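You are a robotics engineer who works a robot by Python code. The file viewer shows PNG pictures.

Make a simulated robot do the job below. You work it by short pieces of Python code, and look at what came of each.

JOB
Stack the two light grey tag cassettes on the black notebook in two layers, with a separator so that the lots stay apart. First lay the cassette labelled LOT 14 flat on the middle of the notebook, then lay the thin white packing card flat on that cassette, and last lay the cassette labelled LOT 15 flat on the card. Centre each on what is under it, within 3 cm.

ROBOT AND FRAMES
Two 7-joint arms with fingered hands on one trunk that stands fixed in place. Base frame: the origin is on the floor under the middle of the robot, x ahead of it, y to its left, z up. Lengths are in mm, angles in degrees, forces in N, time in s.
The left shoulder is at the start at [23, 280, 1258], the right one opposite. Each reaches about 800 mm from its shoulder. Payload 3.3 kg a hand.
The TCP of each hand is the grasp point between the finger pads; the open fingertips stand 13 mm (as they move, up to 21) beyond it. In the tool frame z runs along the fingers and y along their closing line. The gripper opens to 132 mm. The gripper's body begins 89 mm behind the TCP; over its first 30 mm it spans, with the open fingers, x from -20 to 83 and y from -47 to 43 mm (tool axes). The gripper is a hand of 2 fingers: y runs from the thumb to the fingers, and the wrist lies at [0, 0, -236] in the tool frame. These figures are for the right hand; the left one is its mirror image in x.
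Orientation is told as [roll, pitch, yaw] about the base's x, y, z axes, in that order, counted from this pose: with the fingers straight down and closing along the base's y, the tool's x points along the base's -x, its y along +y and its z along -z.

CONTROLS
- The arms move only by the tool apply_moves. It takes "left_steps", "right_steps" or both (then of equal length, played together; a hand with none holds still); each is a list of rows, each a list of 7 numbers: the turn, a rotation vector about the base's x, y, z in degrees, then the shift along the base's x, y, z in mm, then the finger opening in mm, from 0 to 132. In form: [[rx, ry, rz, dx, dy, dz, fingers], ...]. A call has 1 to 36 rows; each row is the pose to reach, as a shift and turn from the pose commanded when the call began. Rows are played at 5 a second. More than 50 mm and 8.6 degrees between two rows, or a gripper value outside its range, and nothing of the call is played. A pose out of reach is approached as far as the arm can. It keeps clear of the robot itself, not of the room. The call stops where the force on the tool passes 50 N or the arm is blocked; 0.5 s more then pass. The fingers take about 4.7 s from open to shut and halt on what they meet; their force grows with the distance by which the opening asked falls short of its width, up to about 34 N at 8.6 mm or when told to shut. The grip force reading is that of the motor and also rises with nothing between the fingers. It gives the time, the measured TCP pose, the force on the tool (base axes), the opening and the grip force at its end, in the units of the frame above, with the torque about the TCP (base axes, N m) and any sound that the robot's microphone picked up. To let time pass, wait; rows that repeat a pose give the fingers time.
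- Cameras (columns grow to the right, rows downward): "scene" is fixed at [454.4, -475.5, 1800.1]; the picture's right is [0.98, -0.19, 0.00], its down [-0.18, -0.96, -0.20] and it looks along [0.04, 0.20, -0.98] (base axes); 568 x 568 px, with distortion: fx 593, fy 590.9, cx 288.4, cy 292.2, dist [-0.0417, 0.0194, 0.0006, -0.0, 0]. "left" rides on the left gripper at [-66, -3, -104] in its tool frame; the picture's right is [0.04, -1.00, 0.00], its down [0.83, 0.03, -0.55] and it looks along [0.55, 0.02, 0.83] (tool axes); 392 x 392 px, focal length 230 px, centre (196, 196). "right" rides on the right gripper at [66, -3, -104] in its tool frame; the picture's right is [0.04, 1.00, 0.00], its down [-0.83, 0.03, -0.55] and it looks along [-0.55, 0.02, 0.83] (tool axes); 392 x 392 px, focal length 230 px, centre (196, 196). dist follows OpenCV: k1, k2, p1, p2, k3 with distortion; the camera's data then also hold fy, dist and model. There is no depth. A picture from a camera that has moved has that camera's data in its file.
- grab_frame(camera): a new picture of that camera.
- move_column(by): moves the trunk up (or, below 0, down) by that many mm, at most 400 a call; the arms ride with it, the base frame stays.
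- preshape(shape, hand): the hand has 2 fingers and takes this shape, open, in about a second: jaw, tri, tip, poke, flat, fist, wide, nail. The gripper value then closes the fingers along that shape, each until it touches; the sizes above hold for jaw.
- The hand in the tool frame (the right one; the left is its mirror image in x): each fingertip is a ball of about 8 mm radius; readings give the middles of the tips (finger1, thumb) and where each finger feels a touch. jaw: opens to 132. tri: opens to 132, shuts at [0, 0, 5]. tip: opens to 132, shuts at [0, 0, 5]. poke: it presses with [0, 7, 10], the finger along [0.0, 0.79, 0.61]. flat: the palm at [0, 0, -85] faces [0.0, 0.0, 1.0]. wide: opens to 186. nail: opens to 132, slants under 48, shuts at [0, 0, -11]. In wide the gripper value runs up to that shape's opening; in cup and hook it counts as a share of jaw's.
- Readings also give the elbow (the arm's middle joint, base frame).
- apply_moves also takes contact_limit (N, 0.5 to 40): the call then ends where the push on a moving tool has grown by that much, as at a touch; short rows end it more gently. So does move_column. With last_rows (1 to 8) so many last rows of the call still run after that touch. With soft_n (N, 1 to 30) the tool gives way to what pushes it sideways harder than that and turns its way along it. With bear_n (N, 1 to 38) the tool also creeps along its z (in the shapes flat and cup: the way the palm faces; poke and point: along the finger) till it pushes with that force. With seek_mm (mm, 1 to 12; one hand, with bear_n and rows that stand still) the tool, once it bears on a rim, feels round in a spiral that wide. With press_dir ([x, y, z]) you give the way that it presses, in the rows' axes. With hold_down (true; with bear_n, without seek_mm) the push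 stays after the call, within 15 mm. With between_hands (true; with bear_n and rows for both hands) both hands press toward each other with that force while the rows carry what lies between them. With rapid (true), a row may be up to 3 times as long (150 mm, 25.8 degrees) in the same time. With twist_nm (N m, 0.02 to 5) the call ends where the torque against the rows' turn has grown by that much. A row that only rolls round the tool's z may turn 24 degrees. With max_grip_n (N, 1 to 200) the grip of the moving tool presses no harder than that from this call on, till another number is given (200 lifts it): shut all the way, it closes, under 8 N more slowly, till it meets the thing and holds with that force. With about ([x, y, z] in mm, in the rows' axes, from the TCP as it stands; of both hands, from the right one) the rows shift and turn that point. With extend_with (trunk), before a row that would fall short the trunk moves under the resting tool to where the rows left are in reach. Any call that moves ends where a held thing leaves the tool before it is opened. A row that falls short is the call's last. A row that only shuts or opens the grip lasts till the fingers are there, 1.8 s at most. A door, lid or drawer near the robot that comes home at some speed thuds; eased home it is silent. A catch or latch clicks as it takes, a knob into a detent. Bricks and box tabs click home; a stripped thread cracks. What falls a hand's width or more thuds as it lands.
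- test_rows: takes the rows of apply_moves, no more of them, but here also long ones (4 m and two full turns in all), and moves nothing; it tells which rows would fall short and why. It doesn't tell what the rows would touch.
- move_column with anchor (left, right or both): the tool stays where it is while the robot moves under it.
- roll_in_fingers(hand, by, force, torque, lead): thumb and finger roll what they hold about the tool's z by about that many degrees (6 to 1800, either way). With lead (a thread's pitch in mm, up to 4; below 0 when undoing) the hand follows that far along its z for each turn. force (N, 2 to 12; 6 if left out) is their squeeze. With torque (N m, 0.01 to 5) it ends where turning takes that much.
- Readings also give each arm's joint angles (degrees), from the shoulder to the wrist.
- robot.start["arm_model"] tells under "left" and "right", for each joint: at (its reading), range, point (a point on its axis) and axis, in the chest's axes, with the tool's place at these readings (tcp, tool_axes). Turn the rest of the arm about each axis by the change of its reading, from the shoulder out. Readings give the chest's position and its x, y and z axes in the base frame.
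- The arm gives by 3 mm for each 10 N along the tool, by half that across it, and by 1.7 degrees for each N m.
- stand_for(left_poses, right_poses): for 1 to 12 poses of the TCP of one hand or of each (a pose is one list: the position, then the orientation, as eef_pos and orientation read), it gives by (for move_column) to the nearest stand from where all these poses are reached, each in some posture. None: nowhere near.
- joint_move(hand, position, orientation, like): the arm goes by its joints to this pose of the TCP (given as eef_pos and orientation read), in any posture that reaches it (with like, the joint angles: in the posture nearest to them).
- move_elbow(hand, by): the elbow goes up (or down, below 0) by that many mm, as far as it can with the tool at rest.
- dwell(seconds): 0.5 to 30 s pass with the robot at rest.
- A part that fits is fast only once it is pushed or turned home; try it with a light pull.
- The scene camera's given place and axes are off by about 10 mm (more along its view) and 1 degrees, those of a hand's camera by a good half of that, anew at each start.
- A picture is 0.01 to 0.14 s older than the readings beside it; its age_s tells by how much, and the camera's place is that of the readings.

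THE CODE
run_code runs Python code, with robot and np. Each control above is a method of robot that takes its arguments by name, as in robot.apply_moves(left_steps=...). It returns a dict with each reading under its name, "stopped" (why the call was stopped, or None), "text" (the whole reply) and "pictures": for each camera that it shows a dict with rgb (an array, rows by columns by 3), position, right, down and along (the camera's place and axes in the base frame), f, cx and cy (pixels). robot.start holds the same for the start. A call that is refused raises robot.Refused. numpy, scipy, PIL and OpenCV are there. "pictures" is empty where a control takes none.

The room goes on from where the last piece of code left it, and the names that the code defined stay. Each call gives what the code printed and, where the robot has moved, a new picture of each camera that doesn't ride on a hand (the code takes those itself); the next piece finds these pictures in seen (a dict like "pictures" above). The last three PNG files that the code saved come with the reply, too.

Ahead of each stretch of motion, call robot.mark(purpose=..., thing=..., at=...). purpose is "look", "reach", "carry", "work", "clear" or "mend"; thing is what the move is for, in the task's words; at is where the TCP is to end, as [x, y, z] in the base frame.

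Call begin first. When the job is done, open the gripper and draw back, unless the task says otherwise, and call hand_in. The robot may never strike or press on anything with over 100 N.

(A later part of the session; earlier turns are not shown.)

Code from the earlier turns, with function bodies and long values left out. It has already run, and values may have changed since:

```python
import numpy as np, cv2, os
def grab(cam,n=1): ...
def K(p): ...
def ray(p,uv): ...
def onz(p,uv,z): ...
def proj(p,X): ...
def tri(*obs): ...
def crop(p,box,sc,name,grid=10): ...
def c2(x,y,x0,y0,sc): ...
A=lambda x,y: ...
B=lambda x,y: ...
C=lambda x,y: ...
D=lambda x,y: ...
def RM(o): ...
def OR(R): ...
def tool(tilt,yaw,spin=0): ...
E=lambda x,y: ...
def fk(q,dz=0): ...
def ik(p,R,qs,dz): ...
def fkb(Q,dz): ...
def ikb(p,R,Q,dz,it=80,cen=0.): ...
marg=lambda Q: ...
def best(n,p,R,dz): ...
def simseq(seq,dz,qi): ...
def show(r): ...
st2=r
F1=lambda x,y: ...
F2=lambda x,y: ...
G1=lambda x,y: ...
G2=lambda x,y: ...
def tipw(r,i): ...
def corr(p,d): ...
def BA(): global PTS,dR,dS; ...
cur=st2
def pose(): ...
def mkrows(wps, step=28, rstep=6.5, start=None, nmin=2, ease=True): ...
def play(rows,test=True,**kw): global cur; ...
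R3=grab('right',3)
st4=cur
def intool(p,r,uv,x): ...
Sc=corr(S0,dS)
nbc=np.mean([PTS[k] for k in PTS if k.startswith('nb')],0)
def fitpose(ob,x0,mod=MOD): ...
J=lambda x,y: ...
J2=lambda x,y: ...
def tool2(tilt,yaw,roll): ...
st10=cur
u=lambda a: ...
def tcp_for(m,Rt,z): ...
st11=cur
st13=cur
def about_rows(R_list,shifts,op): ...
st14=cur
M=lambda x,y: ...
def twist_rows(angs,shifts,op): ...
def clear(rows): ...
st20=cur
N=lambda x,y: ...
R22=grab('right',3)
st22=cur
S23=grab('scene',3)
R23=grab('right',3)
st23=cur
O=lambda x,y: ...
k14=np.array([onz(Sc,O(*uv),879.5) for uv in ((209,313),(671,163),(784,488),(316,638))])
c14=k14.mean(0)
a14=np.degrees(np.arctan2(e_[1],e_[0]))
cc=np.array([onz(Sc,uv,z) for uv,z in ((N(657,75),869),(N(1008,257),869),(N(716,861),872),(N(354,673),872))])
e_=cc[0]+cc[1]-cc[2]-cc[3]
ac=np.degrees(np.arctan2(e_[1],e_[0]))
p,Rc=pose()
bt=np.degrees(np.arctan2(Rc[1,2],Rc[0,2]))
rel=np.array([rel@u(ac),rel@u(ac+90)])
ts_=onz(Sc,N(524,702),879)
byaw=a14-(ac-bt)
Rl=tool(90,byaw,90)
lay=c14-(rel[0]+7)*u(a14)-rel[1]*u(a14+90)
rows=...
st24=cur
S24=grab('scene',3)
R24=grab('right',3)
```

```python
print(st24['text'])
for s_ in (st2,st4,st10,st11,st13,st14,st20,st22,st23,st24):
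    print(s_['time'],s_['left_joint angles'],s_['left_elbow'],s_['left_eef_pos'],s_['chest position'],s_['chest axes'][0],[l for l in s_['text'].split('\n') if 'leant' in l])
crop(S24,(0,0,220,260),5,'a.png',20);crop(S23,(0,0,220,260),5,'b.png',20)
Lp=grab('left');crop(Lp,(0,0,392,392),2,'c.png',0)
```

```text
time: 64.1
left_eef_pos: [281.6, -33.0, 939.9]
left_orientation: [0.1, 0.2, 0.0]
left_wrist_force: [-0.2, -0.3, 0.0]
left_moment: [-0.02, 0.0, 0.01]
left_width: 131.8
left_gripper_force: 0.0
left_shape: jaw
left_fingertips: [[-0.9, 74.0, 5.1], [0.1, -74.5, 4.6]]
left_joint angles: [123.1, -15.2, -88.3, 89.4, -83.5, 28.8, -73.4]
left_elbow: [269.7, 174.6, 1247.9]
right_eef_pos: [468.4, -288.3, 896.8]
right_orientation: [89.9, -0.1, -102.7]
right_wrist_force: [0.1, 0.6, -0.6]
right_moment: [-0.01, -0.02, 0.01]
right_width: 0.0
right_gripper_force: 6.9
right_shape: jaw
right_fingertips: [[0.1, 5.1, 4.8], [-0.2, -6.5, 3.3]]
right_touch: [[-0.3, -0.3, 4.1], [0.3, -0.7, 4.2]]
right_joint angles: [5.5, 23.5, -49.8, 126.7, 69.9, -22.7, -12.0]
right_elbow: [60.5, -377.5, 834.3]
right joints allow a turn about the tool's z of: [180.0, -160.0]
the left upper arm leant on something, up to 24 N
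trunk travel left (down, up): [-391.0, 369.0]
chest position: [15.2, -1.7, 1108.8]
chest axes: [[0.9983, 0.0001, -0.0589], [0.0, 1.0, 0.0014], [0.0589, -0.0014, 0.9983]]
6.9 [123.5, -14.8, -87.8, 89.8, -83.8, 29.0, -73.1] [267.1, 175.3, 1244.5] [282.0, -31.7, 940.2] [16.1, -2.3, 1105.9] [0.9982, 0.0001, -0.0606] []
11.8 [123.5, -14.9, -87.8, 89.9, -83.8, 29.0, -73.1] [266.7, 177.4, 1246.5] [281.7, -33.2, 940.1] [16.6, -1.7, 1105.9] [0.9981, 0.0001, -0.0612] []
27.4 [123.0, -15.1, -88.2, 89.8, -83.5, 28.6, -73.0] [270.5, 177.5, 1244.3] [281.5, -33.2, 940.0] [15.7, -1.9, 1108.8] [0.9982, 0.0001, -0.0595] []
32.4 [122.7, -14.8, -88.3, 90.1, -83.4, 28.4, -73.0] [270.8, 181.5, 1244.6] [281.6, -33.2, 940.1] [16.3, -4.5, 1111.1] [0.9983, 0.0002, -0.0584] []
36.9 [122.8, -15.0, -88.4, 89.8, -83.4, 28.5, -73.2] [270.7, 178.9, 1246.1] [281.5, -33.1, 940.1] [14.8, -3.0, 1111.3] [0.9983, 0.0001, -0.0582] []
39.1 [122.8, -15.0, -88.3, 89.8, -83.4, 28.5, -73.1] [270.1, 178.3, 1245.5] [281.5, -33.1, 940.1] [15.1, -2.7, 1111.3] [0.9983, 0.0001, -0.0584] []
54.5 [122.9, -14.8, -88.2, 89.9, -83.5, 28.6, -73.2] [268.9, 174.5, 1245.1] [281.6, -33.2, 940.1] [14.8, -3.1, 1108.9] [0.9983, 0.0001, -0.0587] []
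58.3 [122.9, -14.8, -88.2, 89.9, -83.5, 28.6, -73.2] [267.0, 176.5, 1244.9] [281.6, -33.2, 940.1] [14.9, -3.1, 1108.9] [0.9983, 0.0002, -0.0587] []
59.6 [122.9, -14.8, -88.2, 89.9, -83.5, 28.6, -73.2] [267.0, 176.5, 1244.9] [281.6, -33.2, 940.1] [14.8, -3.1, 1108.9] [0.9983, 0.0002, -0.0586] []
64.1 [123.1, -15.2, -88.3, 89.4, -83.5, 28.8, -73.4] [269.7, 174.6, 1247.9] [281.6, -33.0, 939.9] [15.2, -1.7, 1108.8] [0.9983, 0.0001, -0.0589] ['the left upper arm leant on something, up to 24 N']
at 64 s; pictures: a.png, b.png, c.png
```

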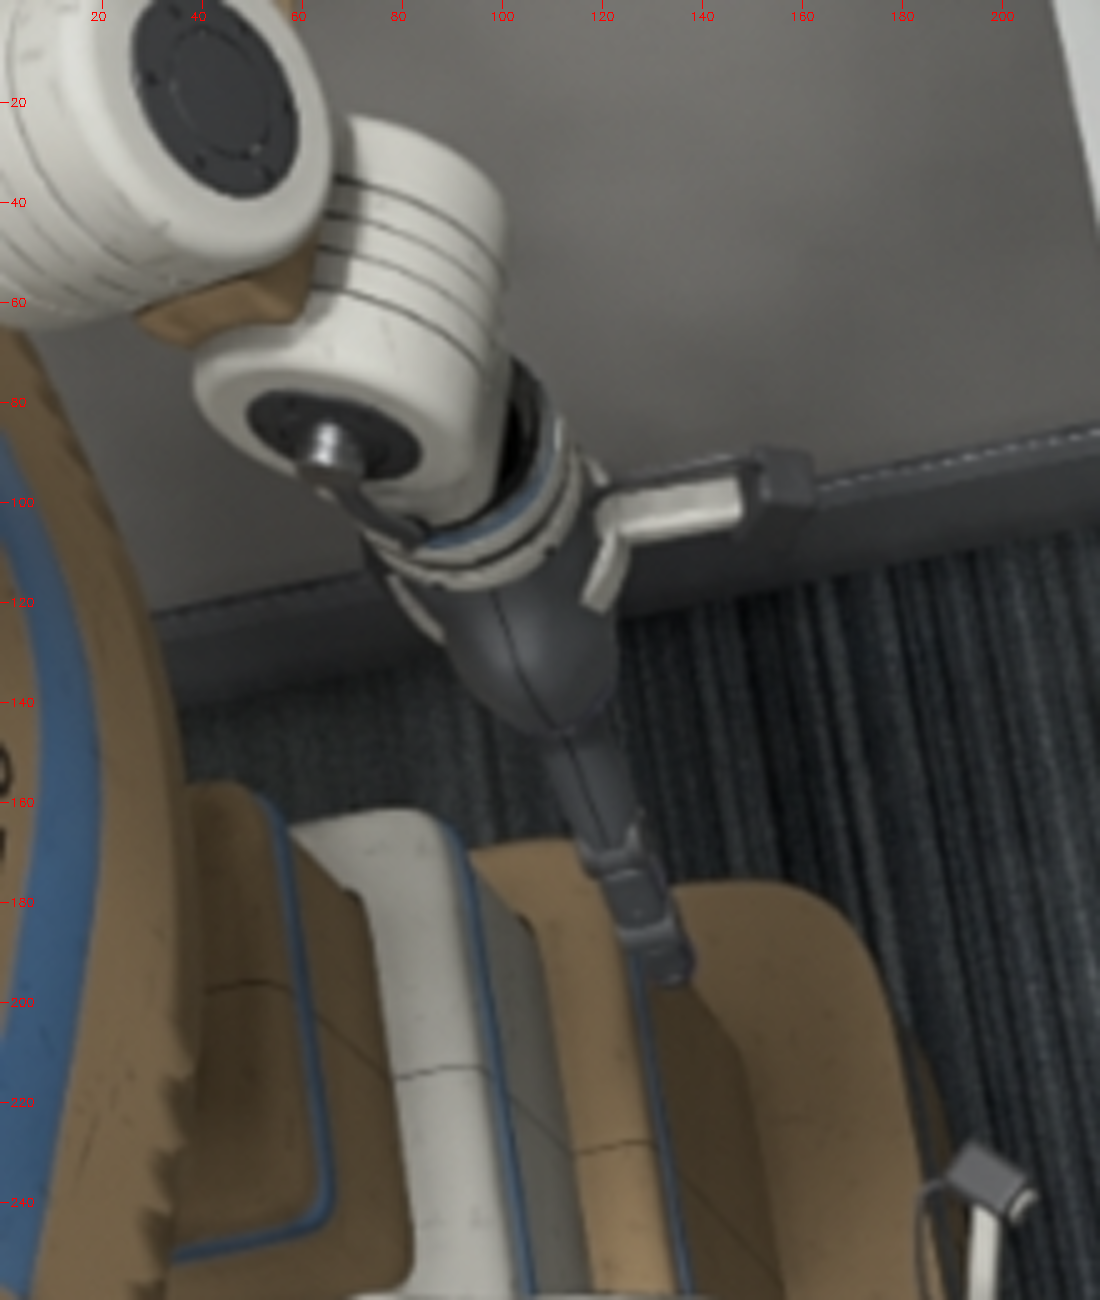

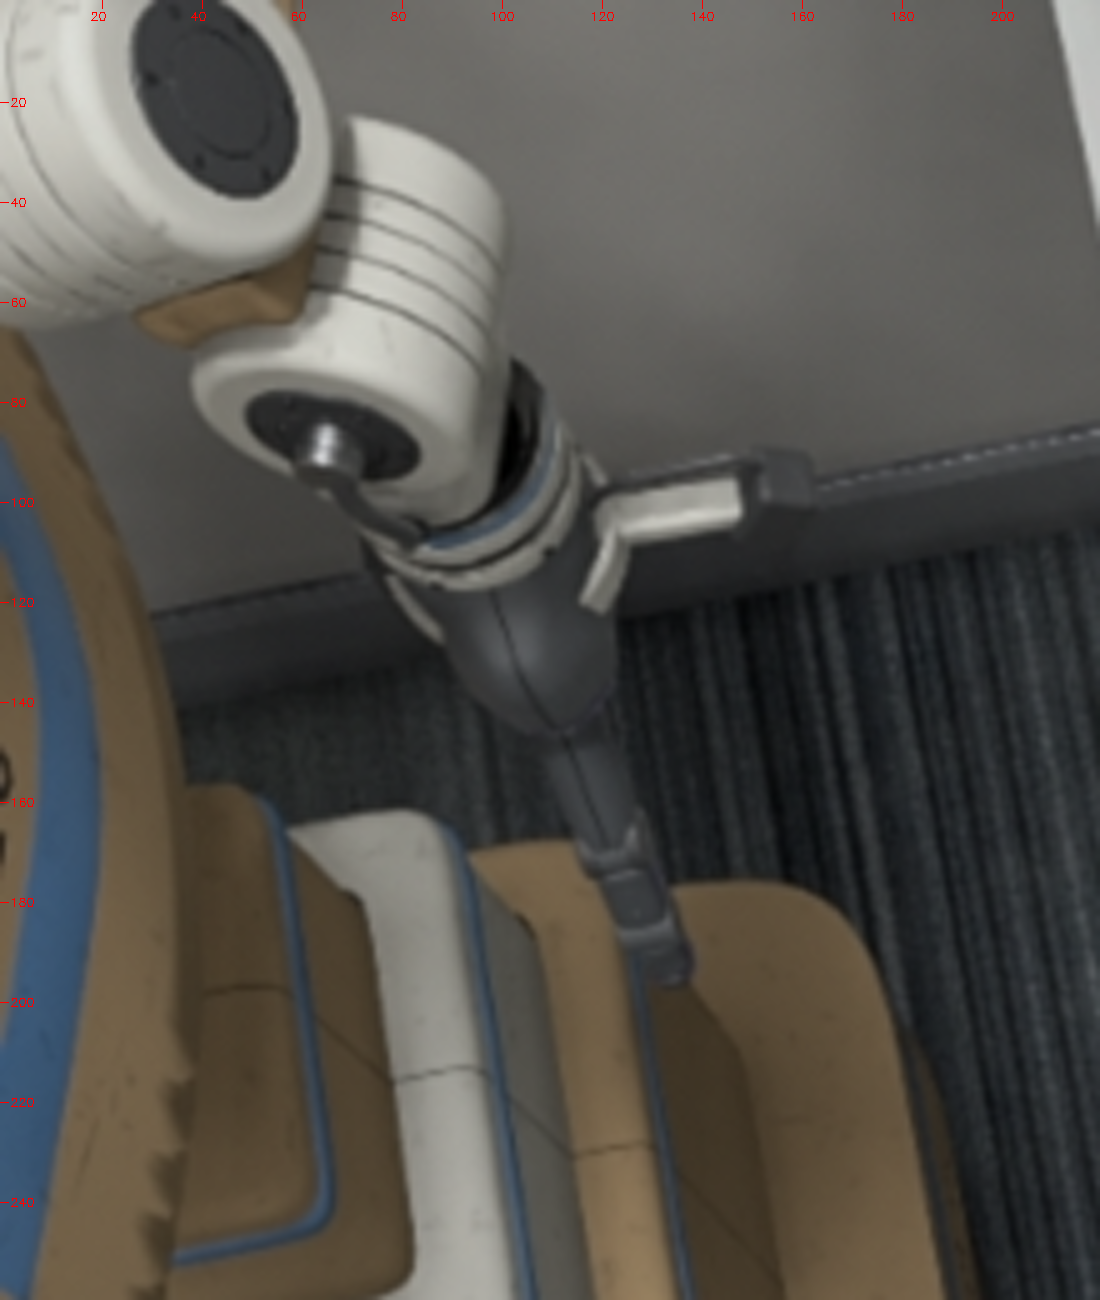

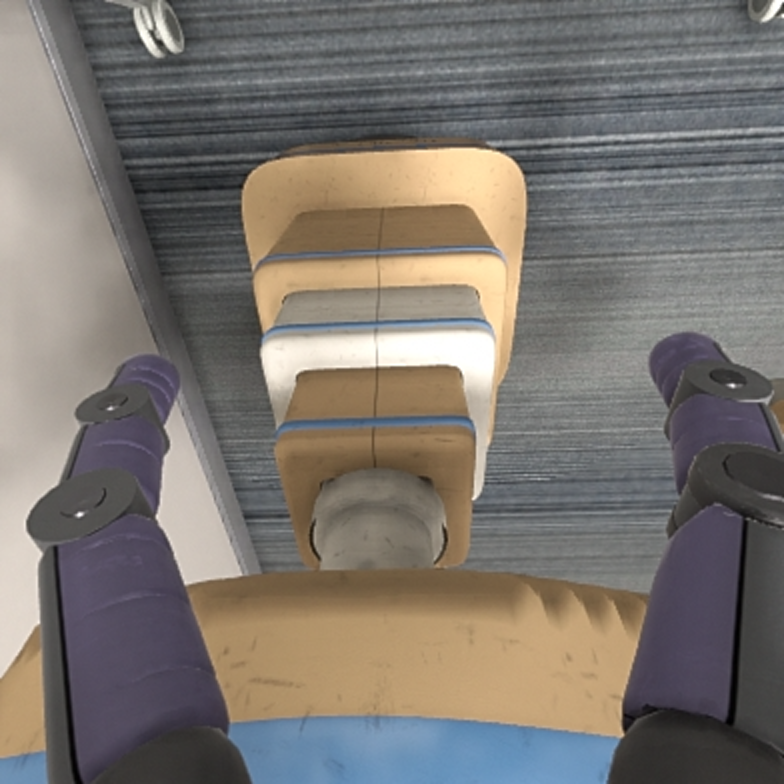

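```python
for uv in ((1090,535),(720,615)): print('wall foot',onz(Sc,c2(*uv,0,0,5),0).round())
for uv in ((100,120),(190,370),(265,570)): print('wall foot L',onz(Lp,c2(*uv,0,0,2),0).round())
W=lambda x,y:c2(x,y,235,220,8)
cc=np.array([onz(Sc,uv,z) for uv,z in ((W(863,175),889),(W(995,535),889),(W(379,738),893),(W(251,374),893))])
e_=cc[0]+cc[1]-cc[2]-cc[3];print(cc.mean(0),np.degrees(np.arctan2(e_[1],e_[0])),(cc.mean(0)-c14)@u(a14),(cc.mean(0)-c14)@u(a14+90))
V=lambda x,y:c2(x,y,100,20,5);R24c=corr(R24,dR)
def zat(cam,uv,xy):
    o,v=ray(cam,uv);t=((np.array(xy[:2])-o[:2])@v[:2])/(v[:2]@v[:2]);return (o+t*v).round(1)
print('cass top near+',zat(R24c,V(408,572),k14[0]),'bottom',zat(R24c,V(208,570),k14[0]),'far+',zat(R24c,V(437,188),k14[1]))
print('card near+',zat(R24c,V(547,668),cc[3]),'far+',zat(R24c,V(502,105),cc[0]),'near-',zat(R24c,V(499,1075),cc[2]))
print(robot.test_rows(left_steps=[[0,0,0,0,15,0,132],[0,0,0,0,30,0,132]])['text'])
```

```text
wall foot [434. 524.   0.]
wall foot [185. 515.   0.]
wall foot L [317. 541.   0.]
wall foot L [-253.  527.    0.]
wall foot L [-1111.   496.     0.]
[ 531.20018079 -289.4201455   891.        ] 7.462605131918744 -5.752729143853684 4.758949878714933
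cass top near+ [ 483.5 -267.   886.4] bottom [ 483.1 -267.6  866.4] far+ [ 580.8 -259.1  885. ]
card near+ [ 460.6 -261.6  899.5] far+ [ 588.9 -249.6  894.5] near- [ 471.1 -336.9  899.2]
every row is in reach
left fingertips at the last pose, as now bent (base frame): [[281.0, 72.0, 936.0], [281.0, -77.0, 936.0]]
at 64 s; pictures: scene
```

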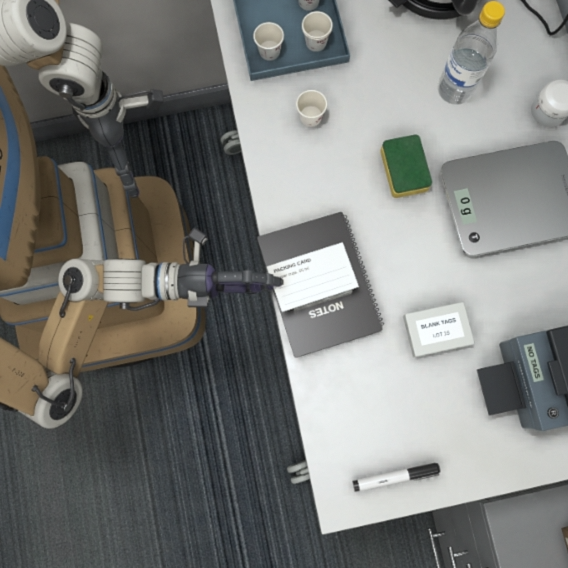

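```python
robot.mark(purpose='mend',thing='left arm, clear of the chest',at=[282,7,940])
cur=robot.apply_moves(left_steps=[[0,0,0,0,y,0,132] for y in (8,22,35,40)])
print([l for l in cur['text'].split('\n') if l.startswith(('left_j','left_e','the ','stop','right_eef'))])
robot.mark(purpose='carry',thing='packing card',at=[466,-293,885])
d=-2.5*u(a14)-4.6*u(a14+90)
play([[0,0,0,float(d[0]*a),float(d[1]*a),z,0] for a,z in ((.6,-1),(1,-4),(1,-8),(1,-10.5),(1,-11.5))],test=False,contact_limit=3);st25=cur
S25=grab('scene',3);crop(S25,(235,220,375,335),8,'a.png')
R25=grab('right',3);crop(R25,(100,20,290,280),5,'b.png',20)
```

```text
['left_eef_pos: [282.3, 8.3, 939.8]', 'left_joint angles: [128.5, -6.5, -94.3, 102.8, -72.8, 32.1, -67.1]', 'left_elbow: [266.0, 220.0, 1270.9]', 'right_eef_pos: [468.5, -288.1, 897.1]', 'the left upper arm leant on something, up to 21 N']
time: 68.0
right_eef_pos: [466.8, -294.6, 886.7]
right_orientation: [89.8, 0.0, -102.7]
right_wrist_force: [-0.2, -0.7, 0.3]
right_moment: [0.01, -0.01, -0.01]
right_width: 0.0
right_gripper_force: 6.9
right_shape: jaw
right_fingertips: [[0.1, 5.1, 4.8], [-0.2, -6.5, 3.3]]
right_touch: [[0.5, 0.3, 3.5], [0.6, -1.0, 3.9]]
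right_joint angles: [4.3, 25.4, -49.8, 124.8, 68.9, -21.5, -7.9]
right_elbow: [57.0, -388.5, 838.0]
right joints allow a turn about the tool's z of: [180.0, -160.0]
chest position: [15.2, -1.2, 1109.9]
at 68 s; pictures: scene, a.png, b.png
```

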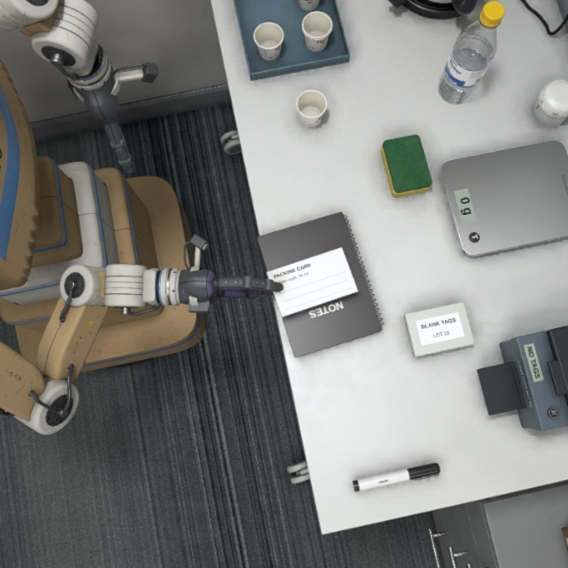

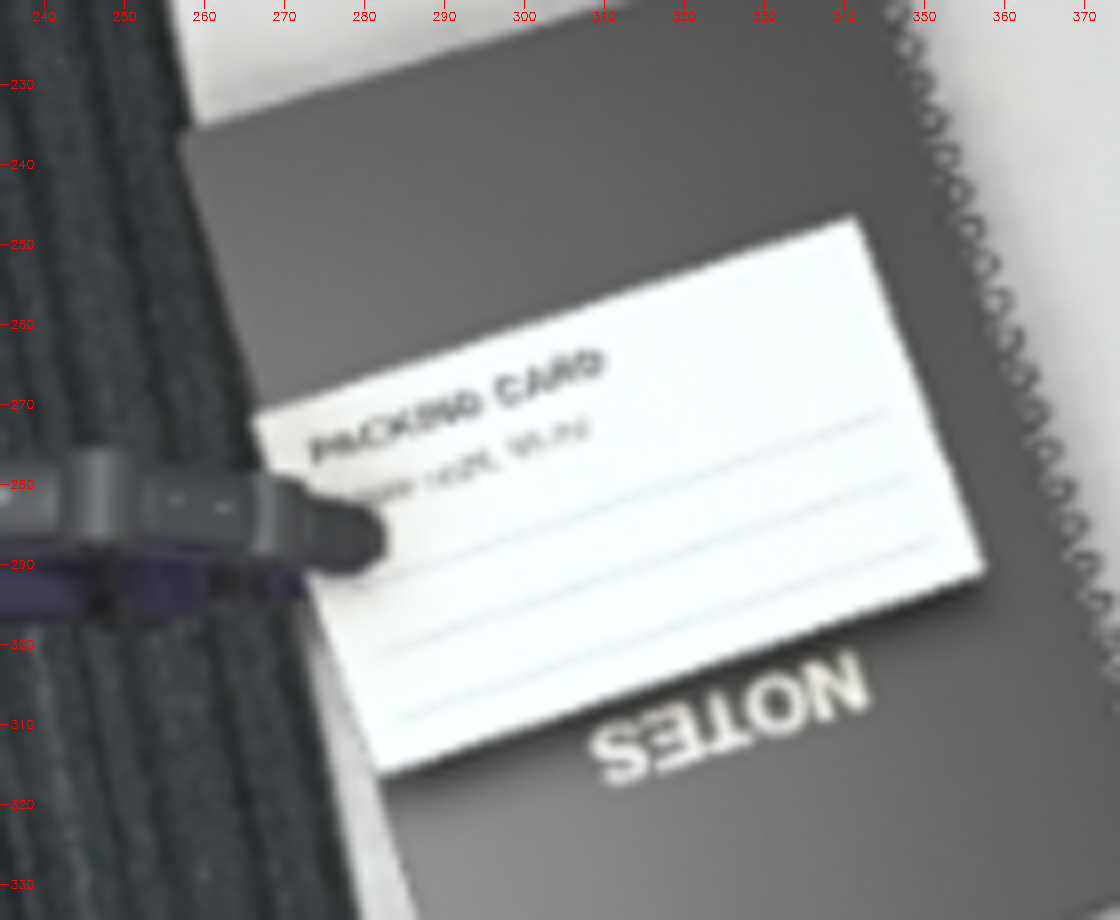

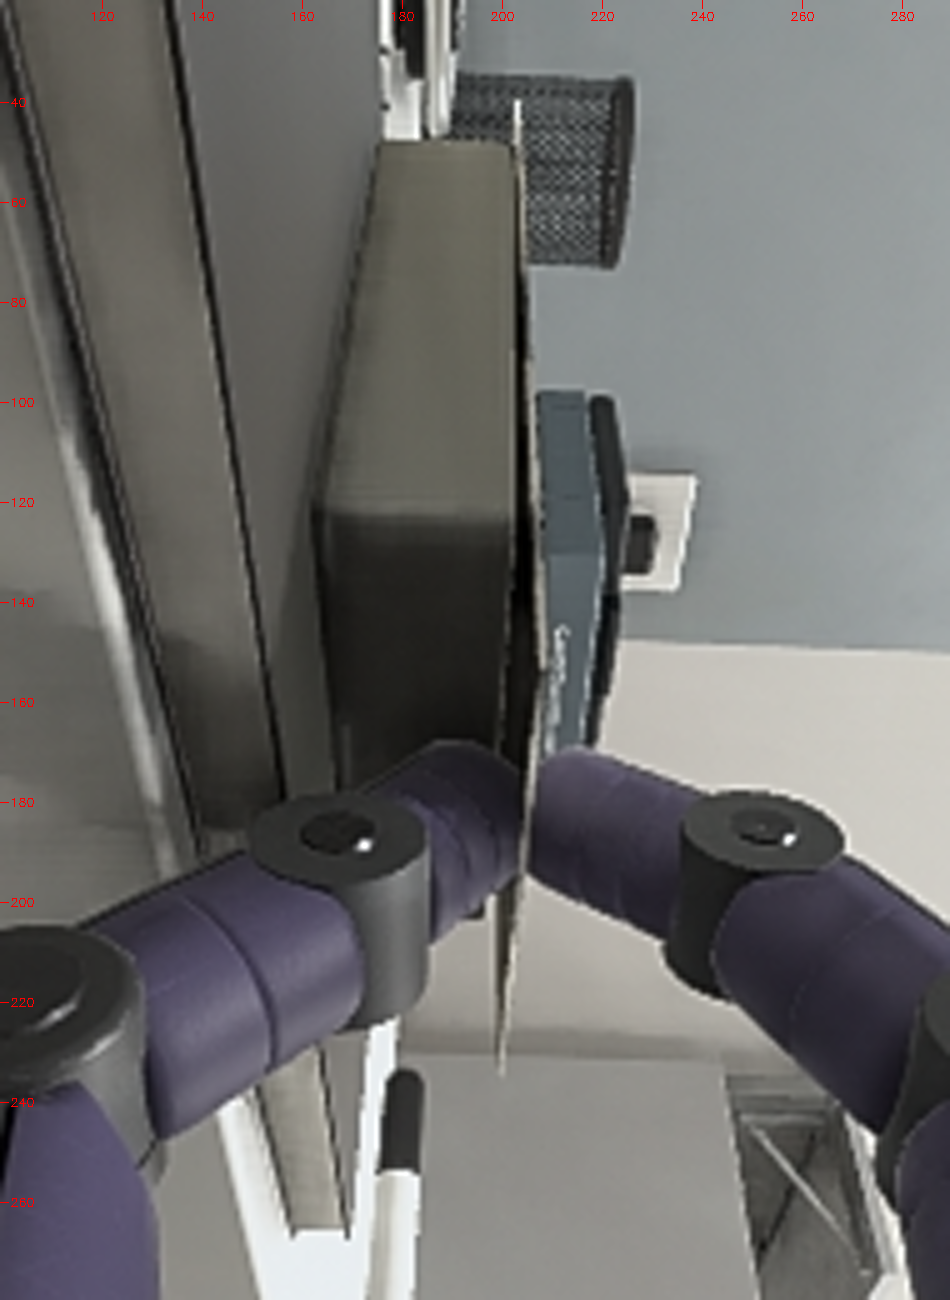

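```python
robot.mark(purpose='clear',thing='packing card',at=[437,-288,884])
play([[0,0,0,0,0,0,8]],test=False)
S26=grab('scene',3);crop(S26,(235,220,375,335),8,'a.png')
R26=grab('right',3);crop(R26,(100,20,290,280),5,'b.png',20)
```

```text
time: 69.1
right_eef_pos: [466.6, -294.7, 887.0]
right_orientation: [89.8, 0.0, -102.7]
right_wrist_force: [-0.2, -0.1, 0.4]
right_mean force: [-0.19, -0.06, 0.31]
right_moment: [-0.03, 0.01, 0.02]
right_width: 6.7
right_gripper_force: 0.1
right_shape: jaw
right_fingertips: [[0.1, 10.0, 4.8], [-1.0, -10.1, 3.7]]
right_touch: [-, [1.1, -23.0, -3.0]]
right_joint angles: [4.3, 25.4, -49.8, 124.9, 68.9, -21.5, -7.9]
right_elbow: [57.0, -388.5, 838.0]
right joints allow a turn about the tool's z of: [180.0, -160.0]
chest position: [15.0, -1.2, 1109.9]
at 69 s; pictures: scene, a.png, b.png
```

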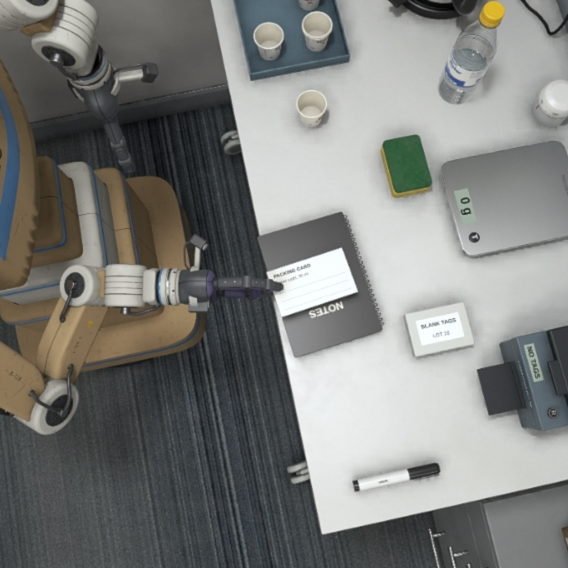

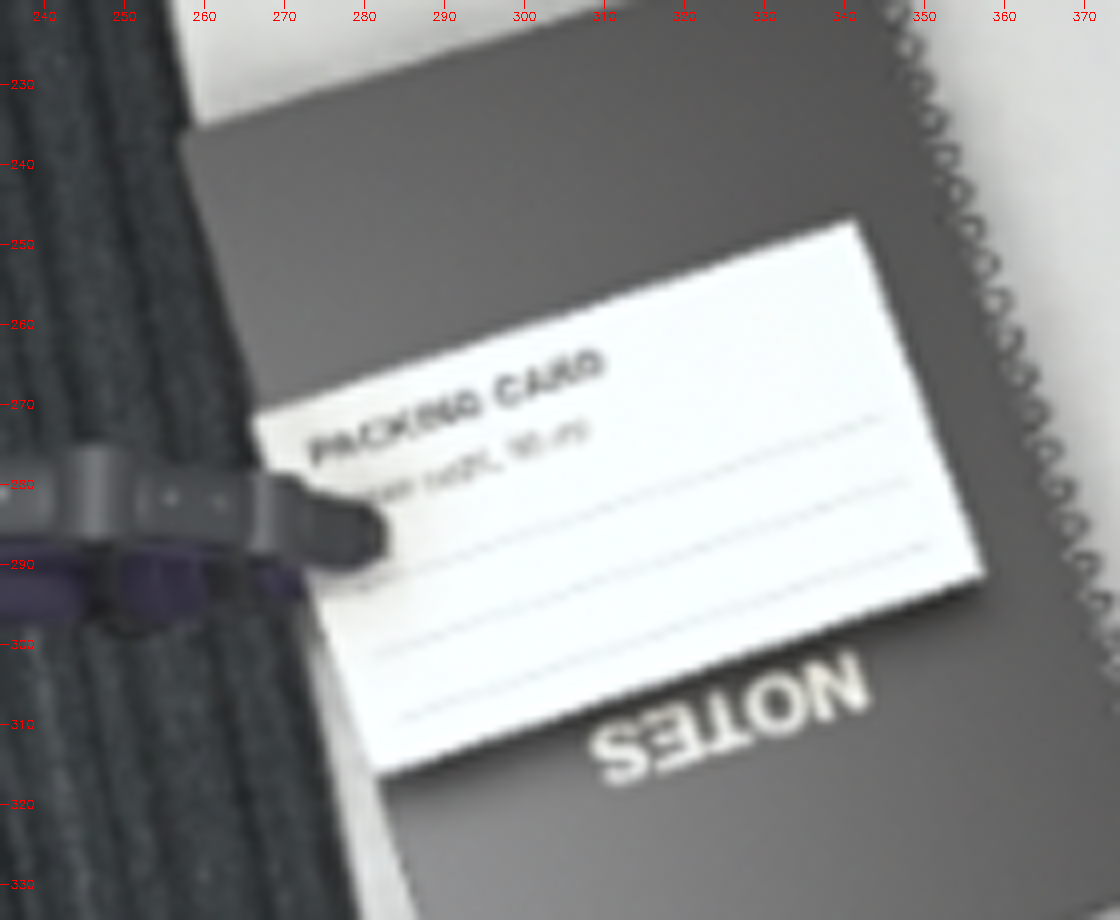

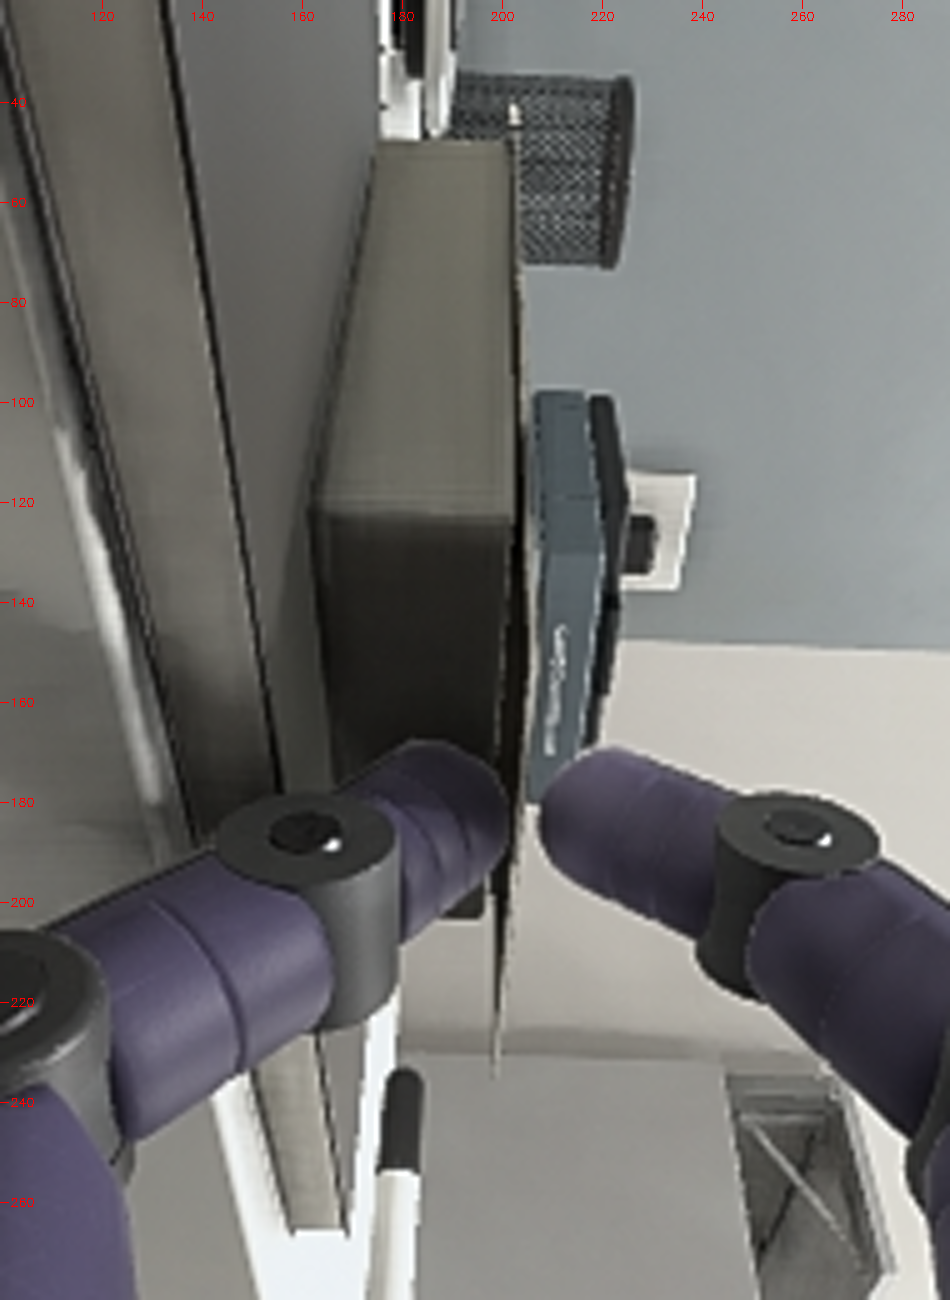

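```python
b=-u(-12.7)
play([[0,0,0,float(b[0]*s_),float(b[1]*s_),z,o] for s_,z,o in ((2,-1.2,8),(5,-2.3,8),(9,-3,8),(15,-3,8),(24,-3,16),(32,-3,16))],test=False)
S27=grab('scene',3);crop(S27,(235,220,375,335),8,'a.png')
R27=grab('right',3);crop(R27,(100,20,290,280),5,'b.png',20)
p,Rc=pose()
c15=np.mean([PTS[k] for k in PTS if k.startswith('15')],0);print(c15)
for tl in (42,46):
  Rg=tool(tl,0.6,0);g=np.array([c15[0]-2,c15[1],862.])-Rg@[0,0,5.2]
  for via in ([([436,-320,930],tool(88,-5,82),40),([490,-390,975],tool(72,5,50),92),([620,-409,950],tool(52,2,8),92)],):
    w=via+[(g+[-8,0,32],Rg,92),(g,Rg,92),(g+[-5,0,50],Rg,92),([529,-294,925],tool(tl,7,0),92),([529,-294,897],tool(tl,7,0),92),([470,-310,990],tool(tl,7,0),92)]
    print(tl,robot.test_rows(right_steps=mkrows(w,ease=False))['text'])
```

```text
time: 70.7
right_eef_pos: [434.3, -288.2, 884.1]
right_orientation: [89.8, 0.1, -102.6]
right_wrist_force: [-0.9, -0.3, -0.1]
right_moment: [0.02, 0.03, -0.02]
right_width: 17.2
right_gripper_force: 0.1
right_shape: jaw
right_fingertips: [[-0.5, 15.2, 5.2], [0.3, -15.7, 3.7]]
right_joint angles: [-2.2, 24.0, -50.4, 129.6, 69.7, -16.5, -12.3]
right_elbow: [23.6, -380.4, 836.3]
right joints allow a turn about the tool's z of: [180.0, -160.0]
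chest position: [14.9, -1.1, 1109.7]
[ 714.20484483 -409.25257155  868.66482691]
42 every row is in reach
right fingertips at the last pose, as now bent (base frame): [[473.0, -294.0, 985.0], [476.0, -325.0, 986.0]]
46 every row is in reach
right fingertips at the last pose, as now bent (base frame): [[473.0, -294.0, 986.0], [476.0, -325.0, 986.0]]
at 71 s; pictures: scene, a.png, b.png
```

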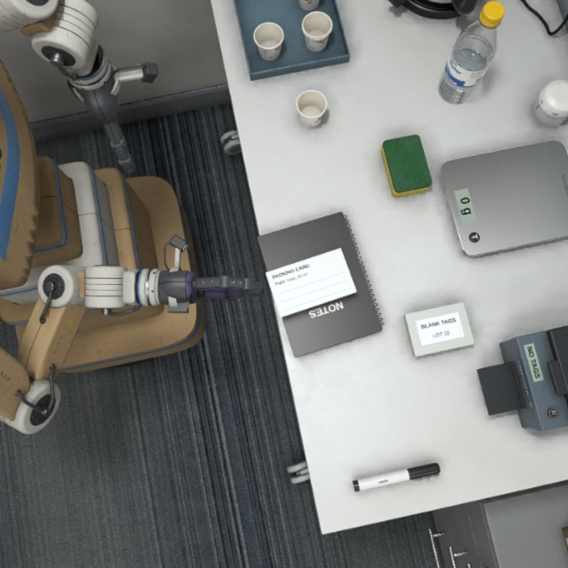

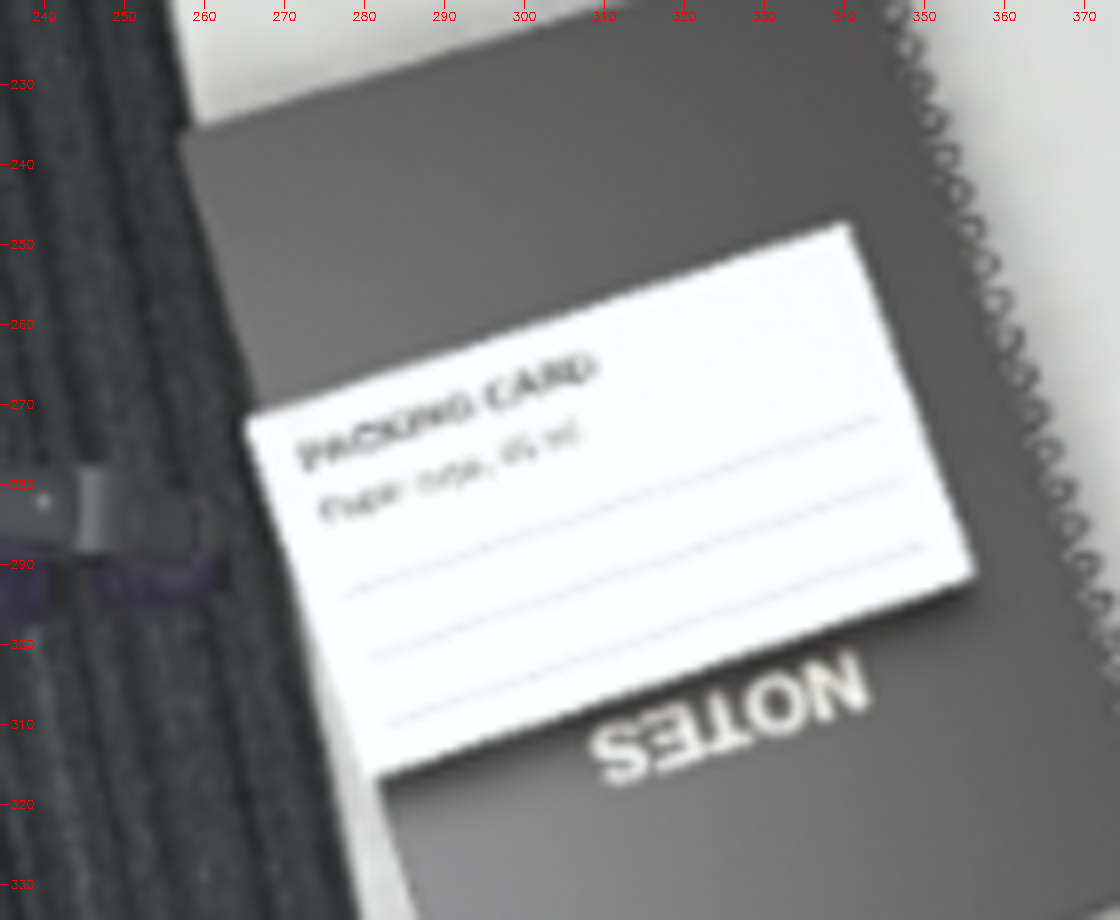

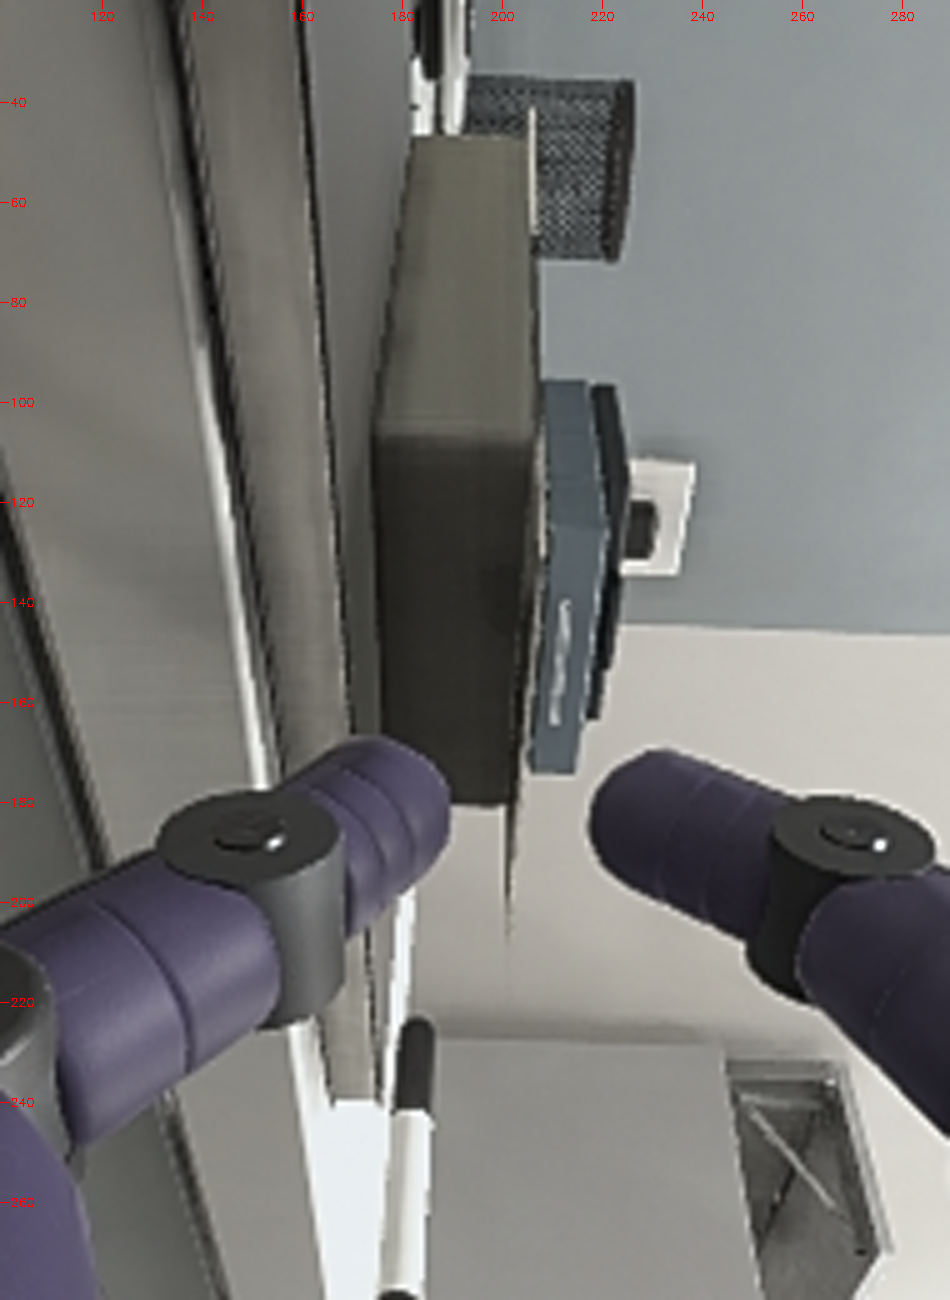

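```python
cc=np.array([onz(Sc,W(*uv),880) for uv in ((849,220),(978,577),(373,781),(243,420))]);ccard=cc.mean(0)
e_=cc[0]+cc[1]-cc[2]-cc[3];acard=np.degrees(np.arctan2(e_[1],e_[0]));print(ccard,acard,ccard-c14)
Rg=tool(44,0.6,0);g=np.array([c15[0]-2,c15[1],862.5])-Rg@[0,0,5.2]
robot.mark(purpose='reach',thing='cassette LOT 15',at=[float(x) for x in g.round()])
rows=mkrows([([434,-315,930],tool(88,-6,83),40),([490,-390,972],tool(72,3,50),92),([620,-409,945],tool(52,2,8),92),(g+[-8,0,32],Rg,92)],step=24,rstep=6.5)
play(rows);st28=cur
R28=grab('right',3);crop(R28,(0,0,392,260),4,'a.png',20)
print(tipw(cur,0),tipw(cur,1))
```

```text
[ 528.07773288 -295.54653429  880.        ] 7.4073533355490015 [-9.40082763 -2.08616049  0.5       ]
TEST every row is in reach
right fingertips at the last pose, as now bent (base frame): [[705.0, -394.0, 894.0], [705.0, -425.0, 894.0]]
time: 77.5
right_eef_pos: [702.4, -409.5, 897.0]
right_orientation: [0.0, -44.0, 0.7]
right_wrist_force: [0.4, -0.4, 0.2]
right_moment: [-0.01, -0.01, 0.0]
right_width: 89.1
right_gripper_force: 0.1
right_shape: jaw
right_fingertips: [[-0.2, 53.5, 5.0], [-0.1, -54.2, 4.7]]
right_joint angles: [80.4, 32.4, -45.4, 41.3, -55.3, -30.6, -20.6]
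right_elbow: [284.6, -420.4, 1073.6]
right joints allow a turn about the tool's z of: [360.0, -210.0]
chest position: [16.9, -1.8, 1108.5]
[ 705.36328032 -355.95980188  893.54223267] [ 706.39874074 -463.655189    893.68856878]
at 78 s; pictures: scene, a.png
```

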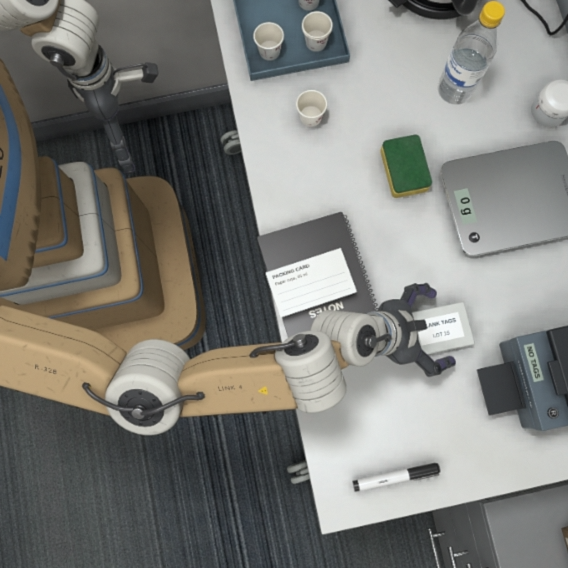

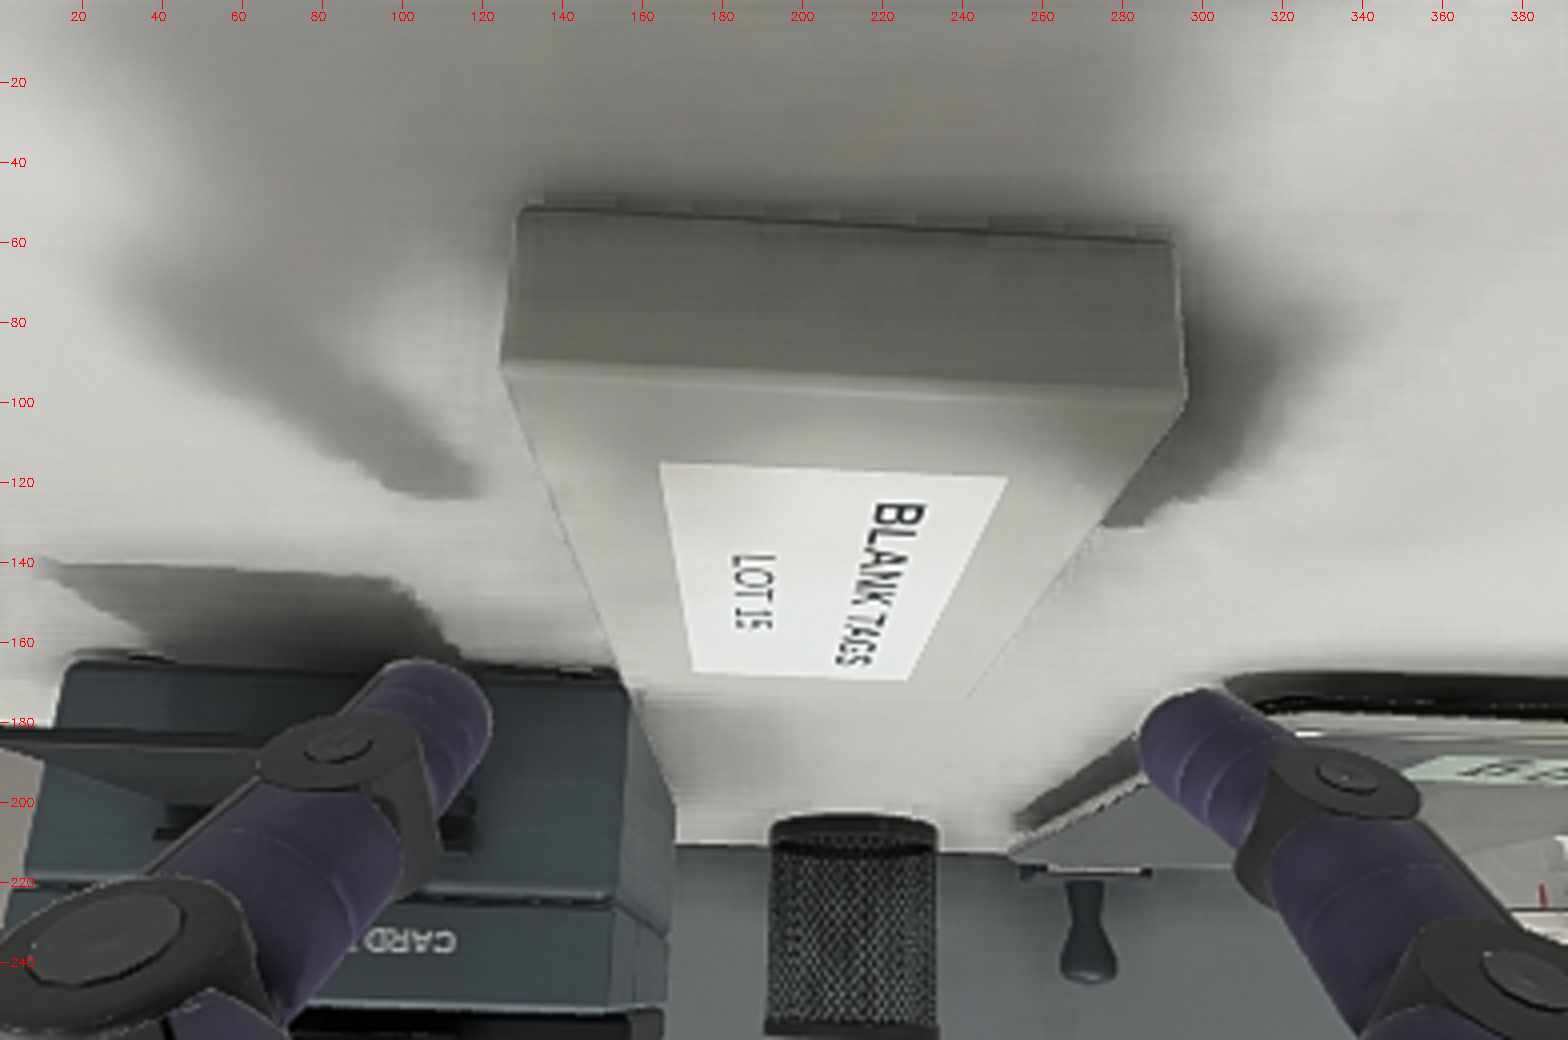

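```python
R28c=corr(R28,dR);R3c=corr(R3,dR)
x15=fitpose([(R28c,'a',F2(1008,478)),(R28c,'b',F2(659,462)),(R28c,'c',F2(907,681)),(R28c,'d',F2(692,671)),(R28c,'n+',F2(1188,398)),(R28c,'n-',F2(499,364))],[714,-409,870,0,0,0])
g=np.array([x15[0],x15[1],min(max(x15[2]-9.5,861.5),863.5)])-Rg@[0,0,5];print(g)
p,Rc=pose();d=g-p
play([[0,0,0,float(d[0]*a),float(d[1]*a),float(d[2]*t),92] for a,t in ((.3,.15),(.7,.4),(1,.7),(1,.92),(1,1))],test=False,contact_limit=4)
if 'right_touch' not in cur and not cur['stopped']:
    play([[0,0,0,0,0,0,0]]*7,test=False,max_grip_n=30)
R29=grab('right',2);crop(R29,(0,0,392,300),3,'a.png',20);st29=cur
```

```text
[ 7.135e+02 -4.091e+02  8.700e+02 -4.000e-01 -1.000e+00 -2.000e-01] rms px 1.21
[ 709.99532664 -409.17322155  865.096699  ]
time: 79.3
right_eef_pos: [709.1, -409.3, 864.9]
right_orientation: [0.0, -44.0, 0.6]
right_wrist_force: [-0.9, -0.2, 0.7]
right_moment: [0.0, 0.0, 0.0]
right_width: 89.1
right_gripper_force: 0.0
right_shape: jaw
right_fingertips: [[-0.2, 53.5, 5.0], [-0.1, -54.2, 4.7]]
right_joint angles: [78.4, 30.3, -46.9, 36.2, -49.5, -27.3, -24.7]
right_elbow: [291.5, -410.5, 1061.1]
right joints allow a turn about the tool's z of: [360.0, -220.0]
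chest position: [17.0, -1.7, 1108.5]
time: 82.2
right_eef_pos: [709.2, -409.1, 865.0]
right_orientation: [0.0, -44.0, 0.7]
right_wrist_force: [-0.5, -0.5, -0.4]
right_mean force: [0.07, -0.03, 0.01]
right_moment: [0.03, 0.0, -0.01]
right_width: 62.5
right_gripper_force: 30.2
right_shape: jaw
right_fingertips: [[-1.0, 38.3, 5.1], [0.1, -40.8, 3.5]]
right_touch: [[-0.5, 33.6, 5.1], [0.7, -36.3, 3.6]]
right_joint angles: [78.4, 30.3, -46.9, 36.2, -49.5, -27.3, -24.7]
right_elbow: [288.2, -410.2, 1061.9]
right joints allow a turn about the tool's z of: [360.0, -220.0]
chest position: [17.1, -1.7, 1108.5]
at 82 s; pictures: scene, a.png
```

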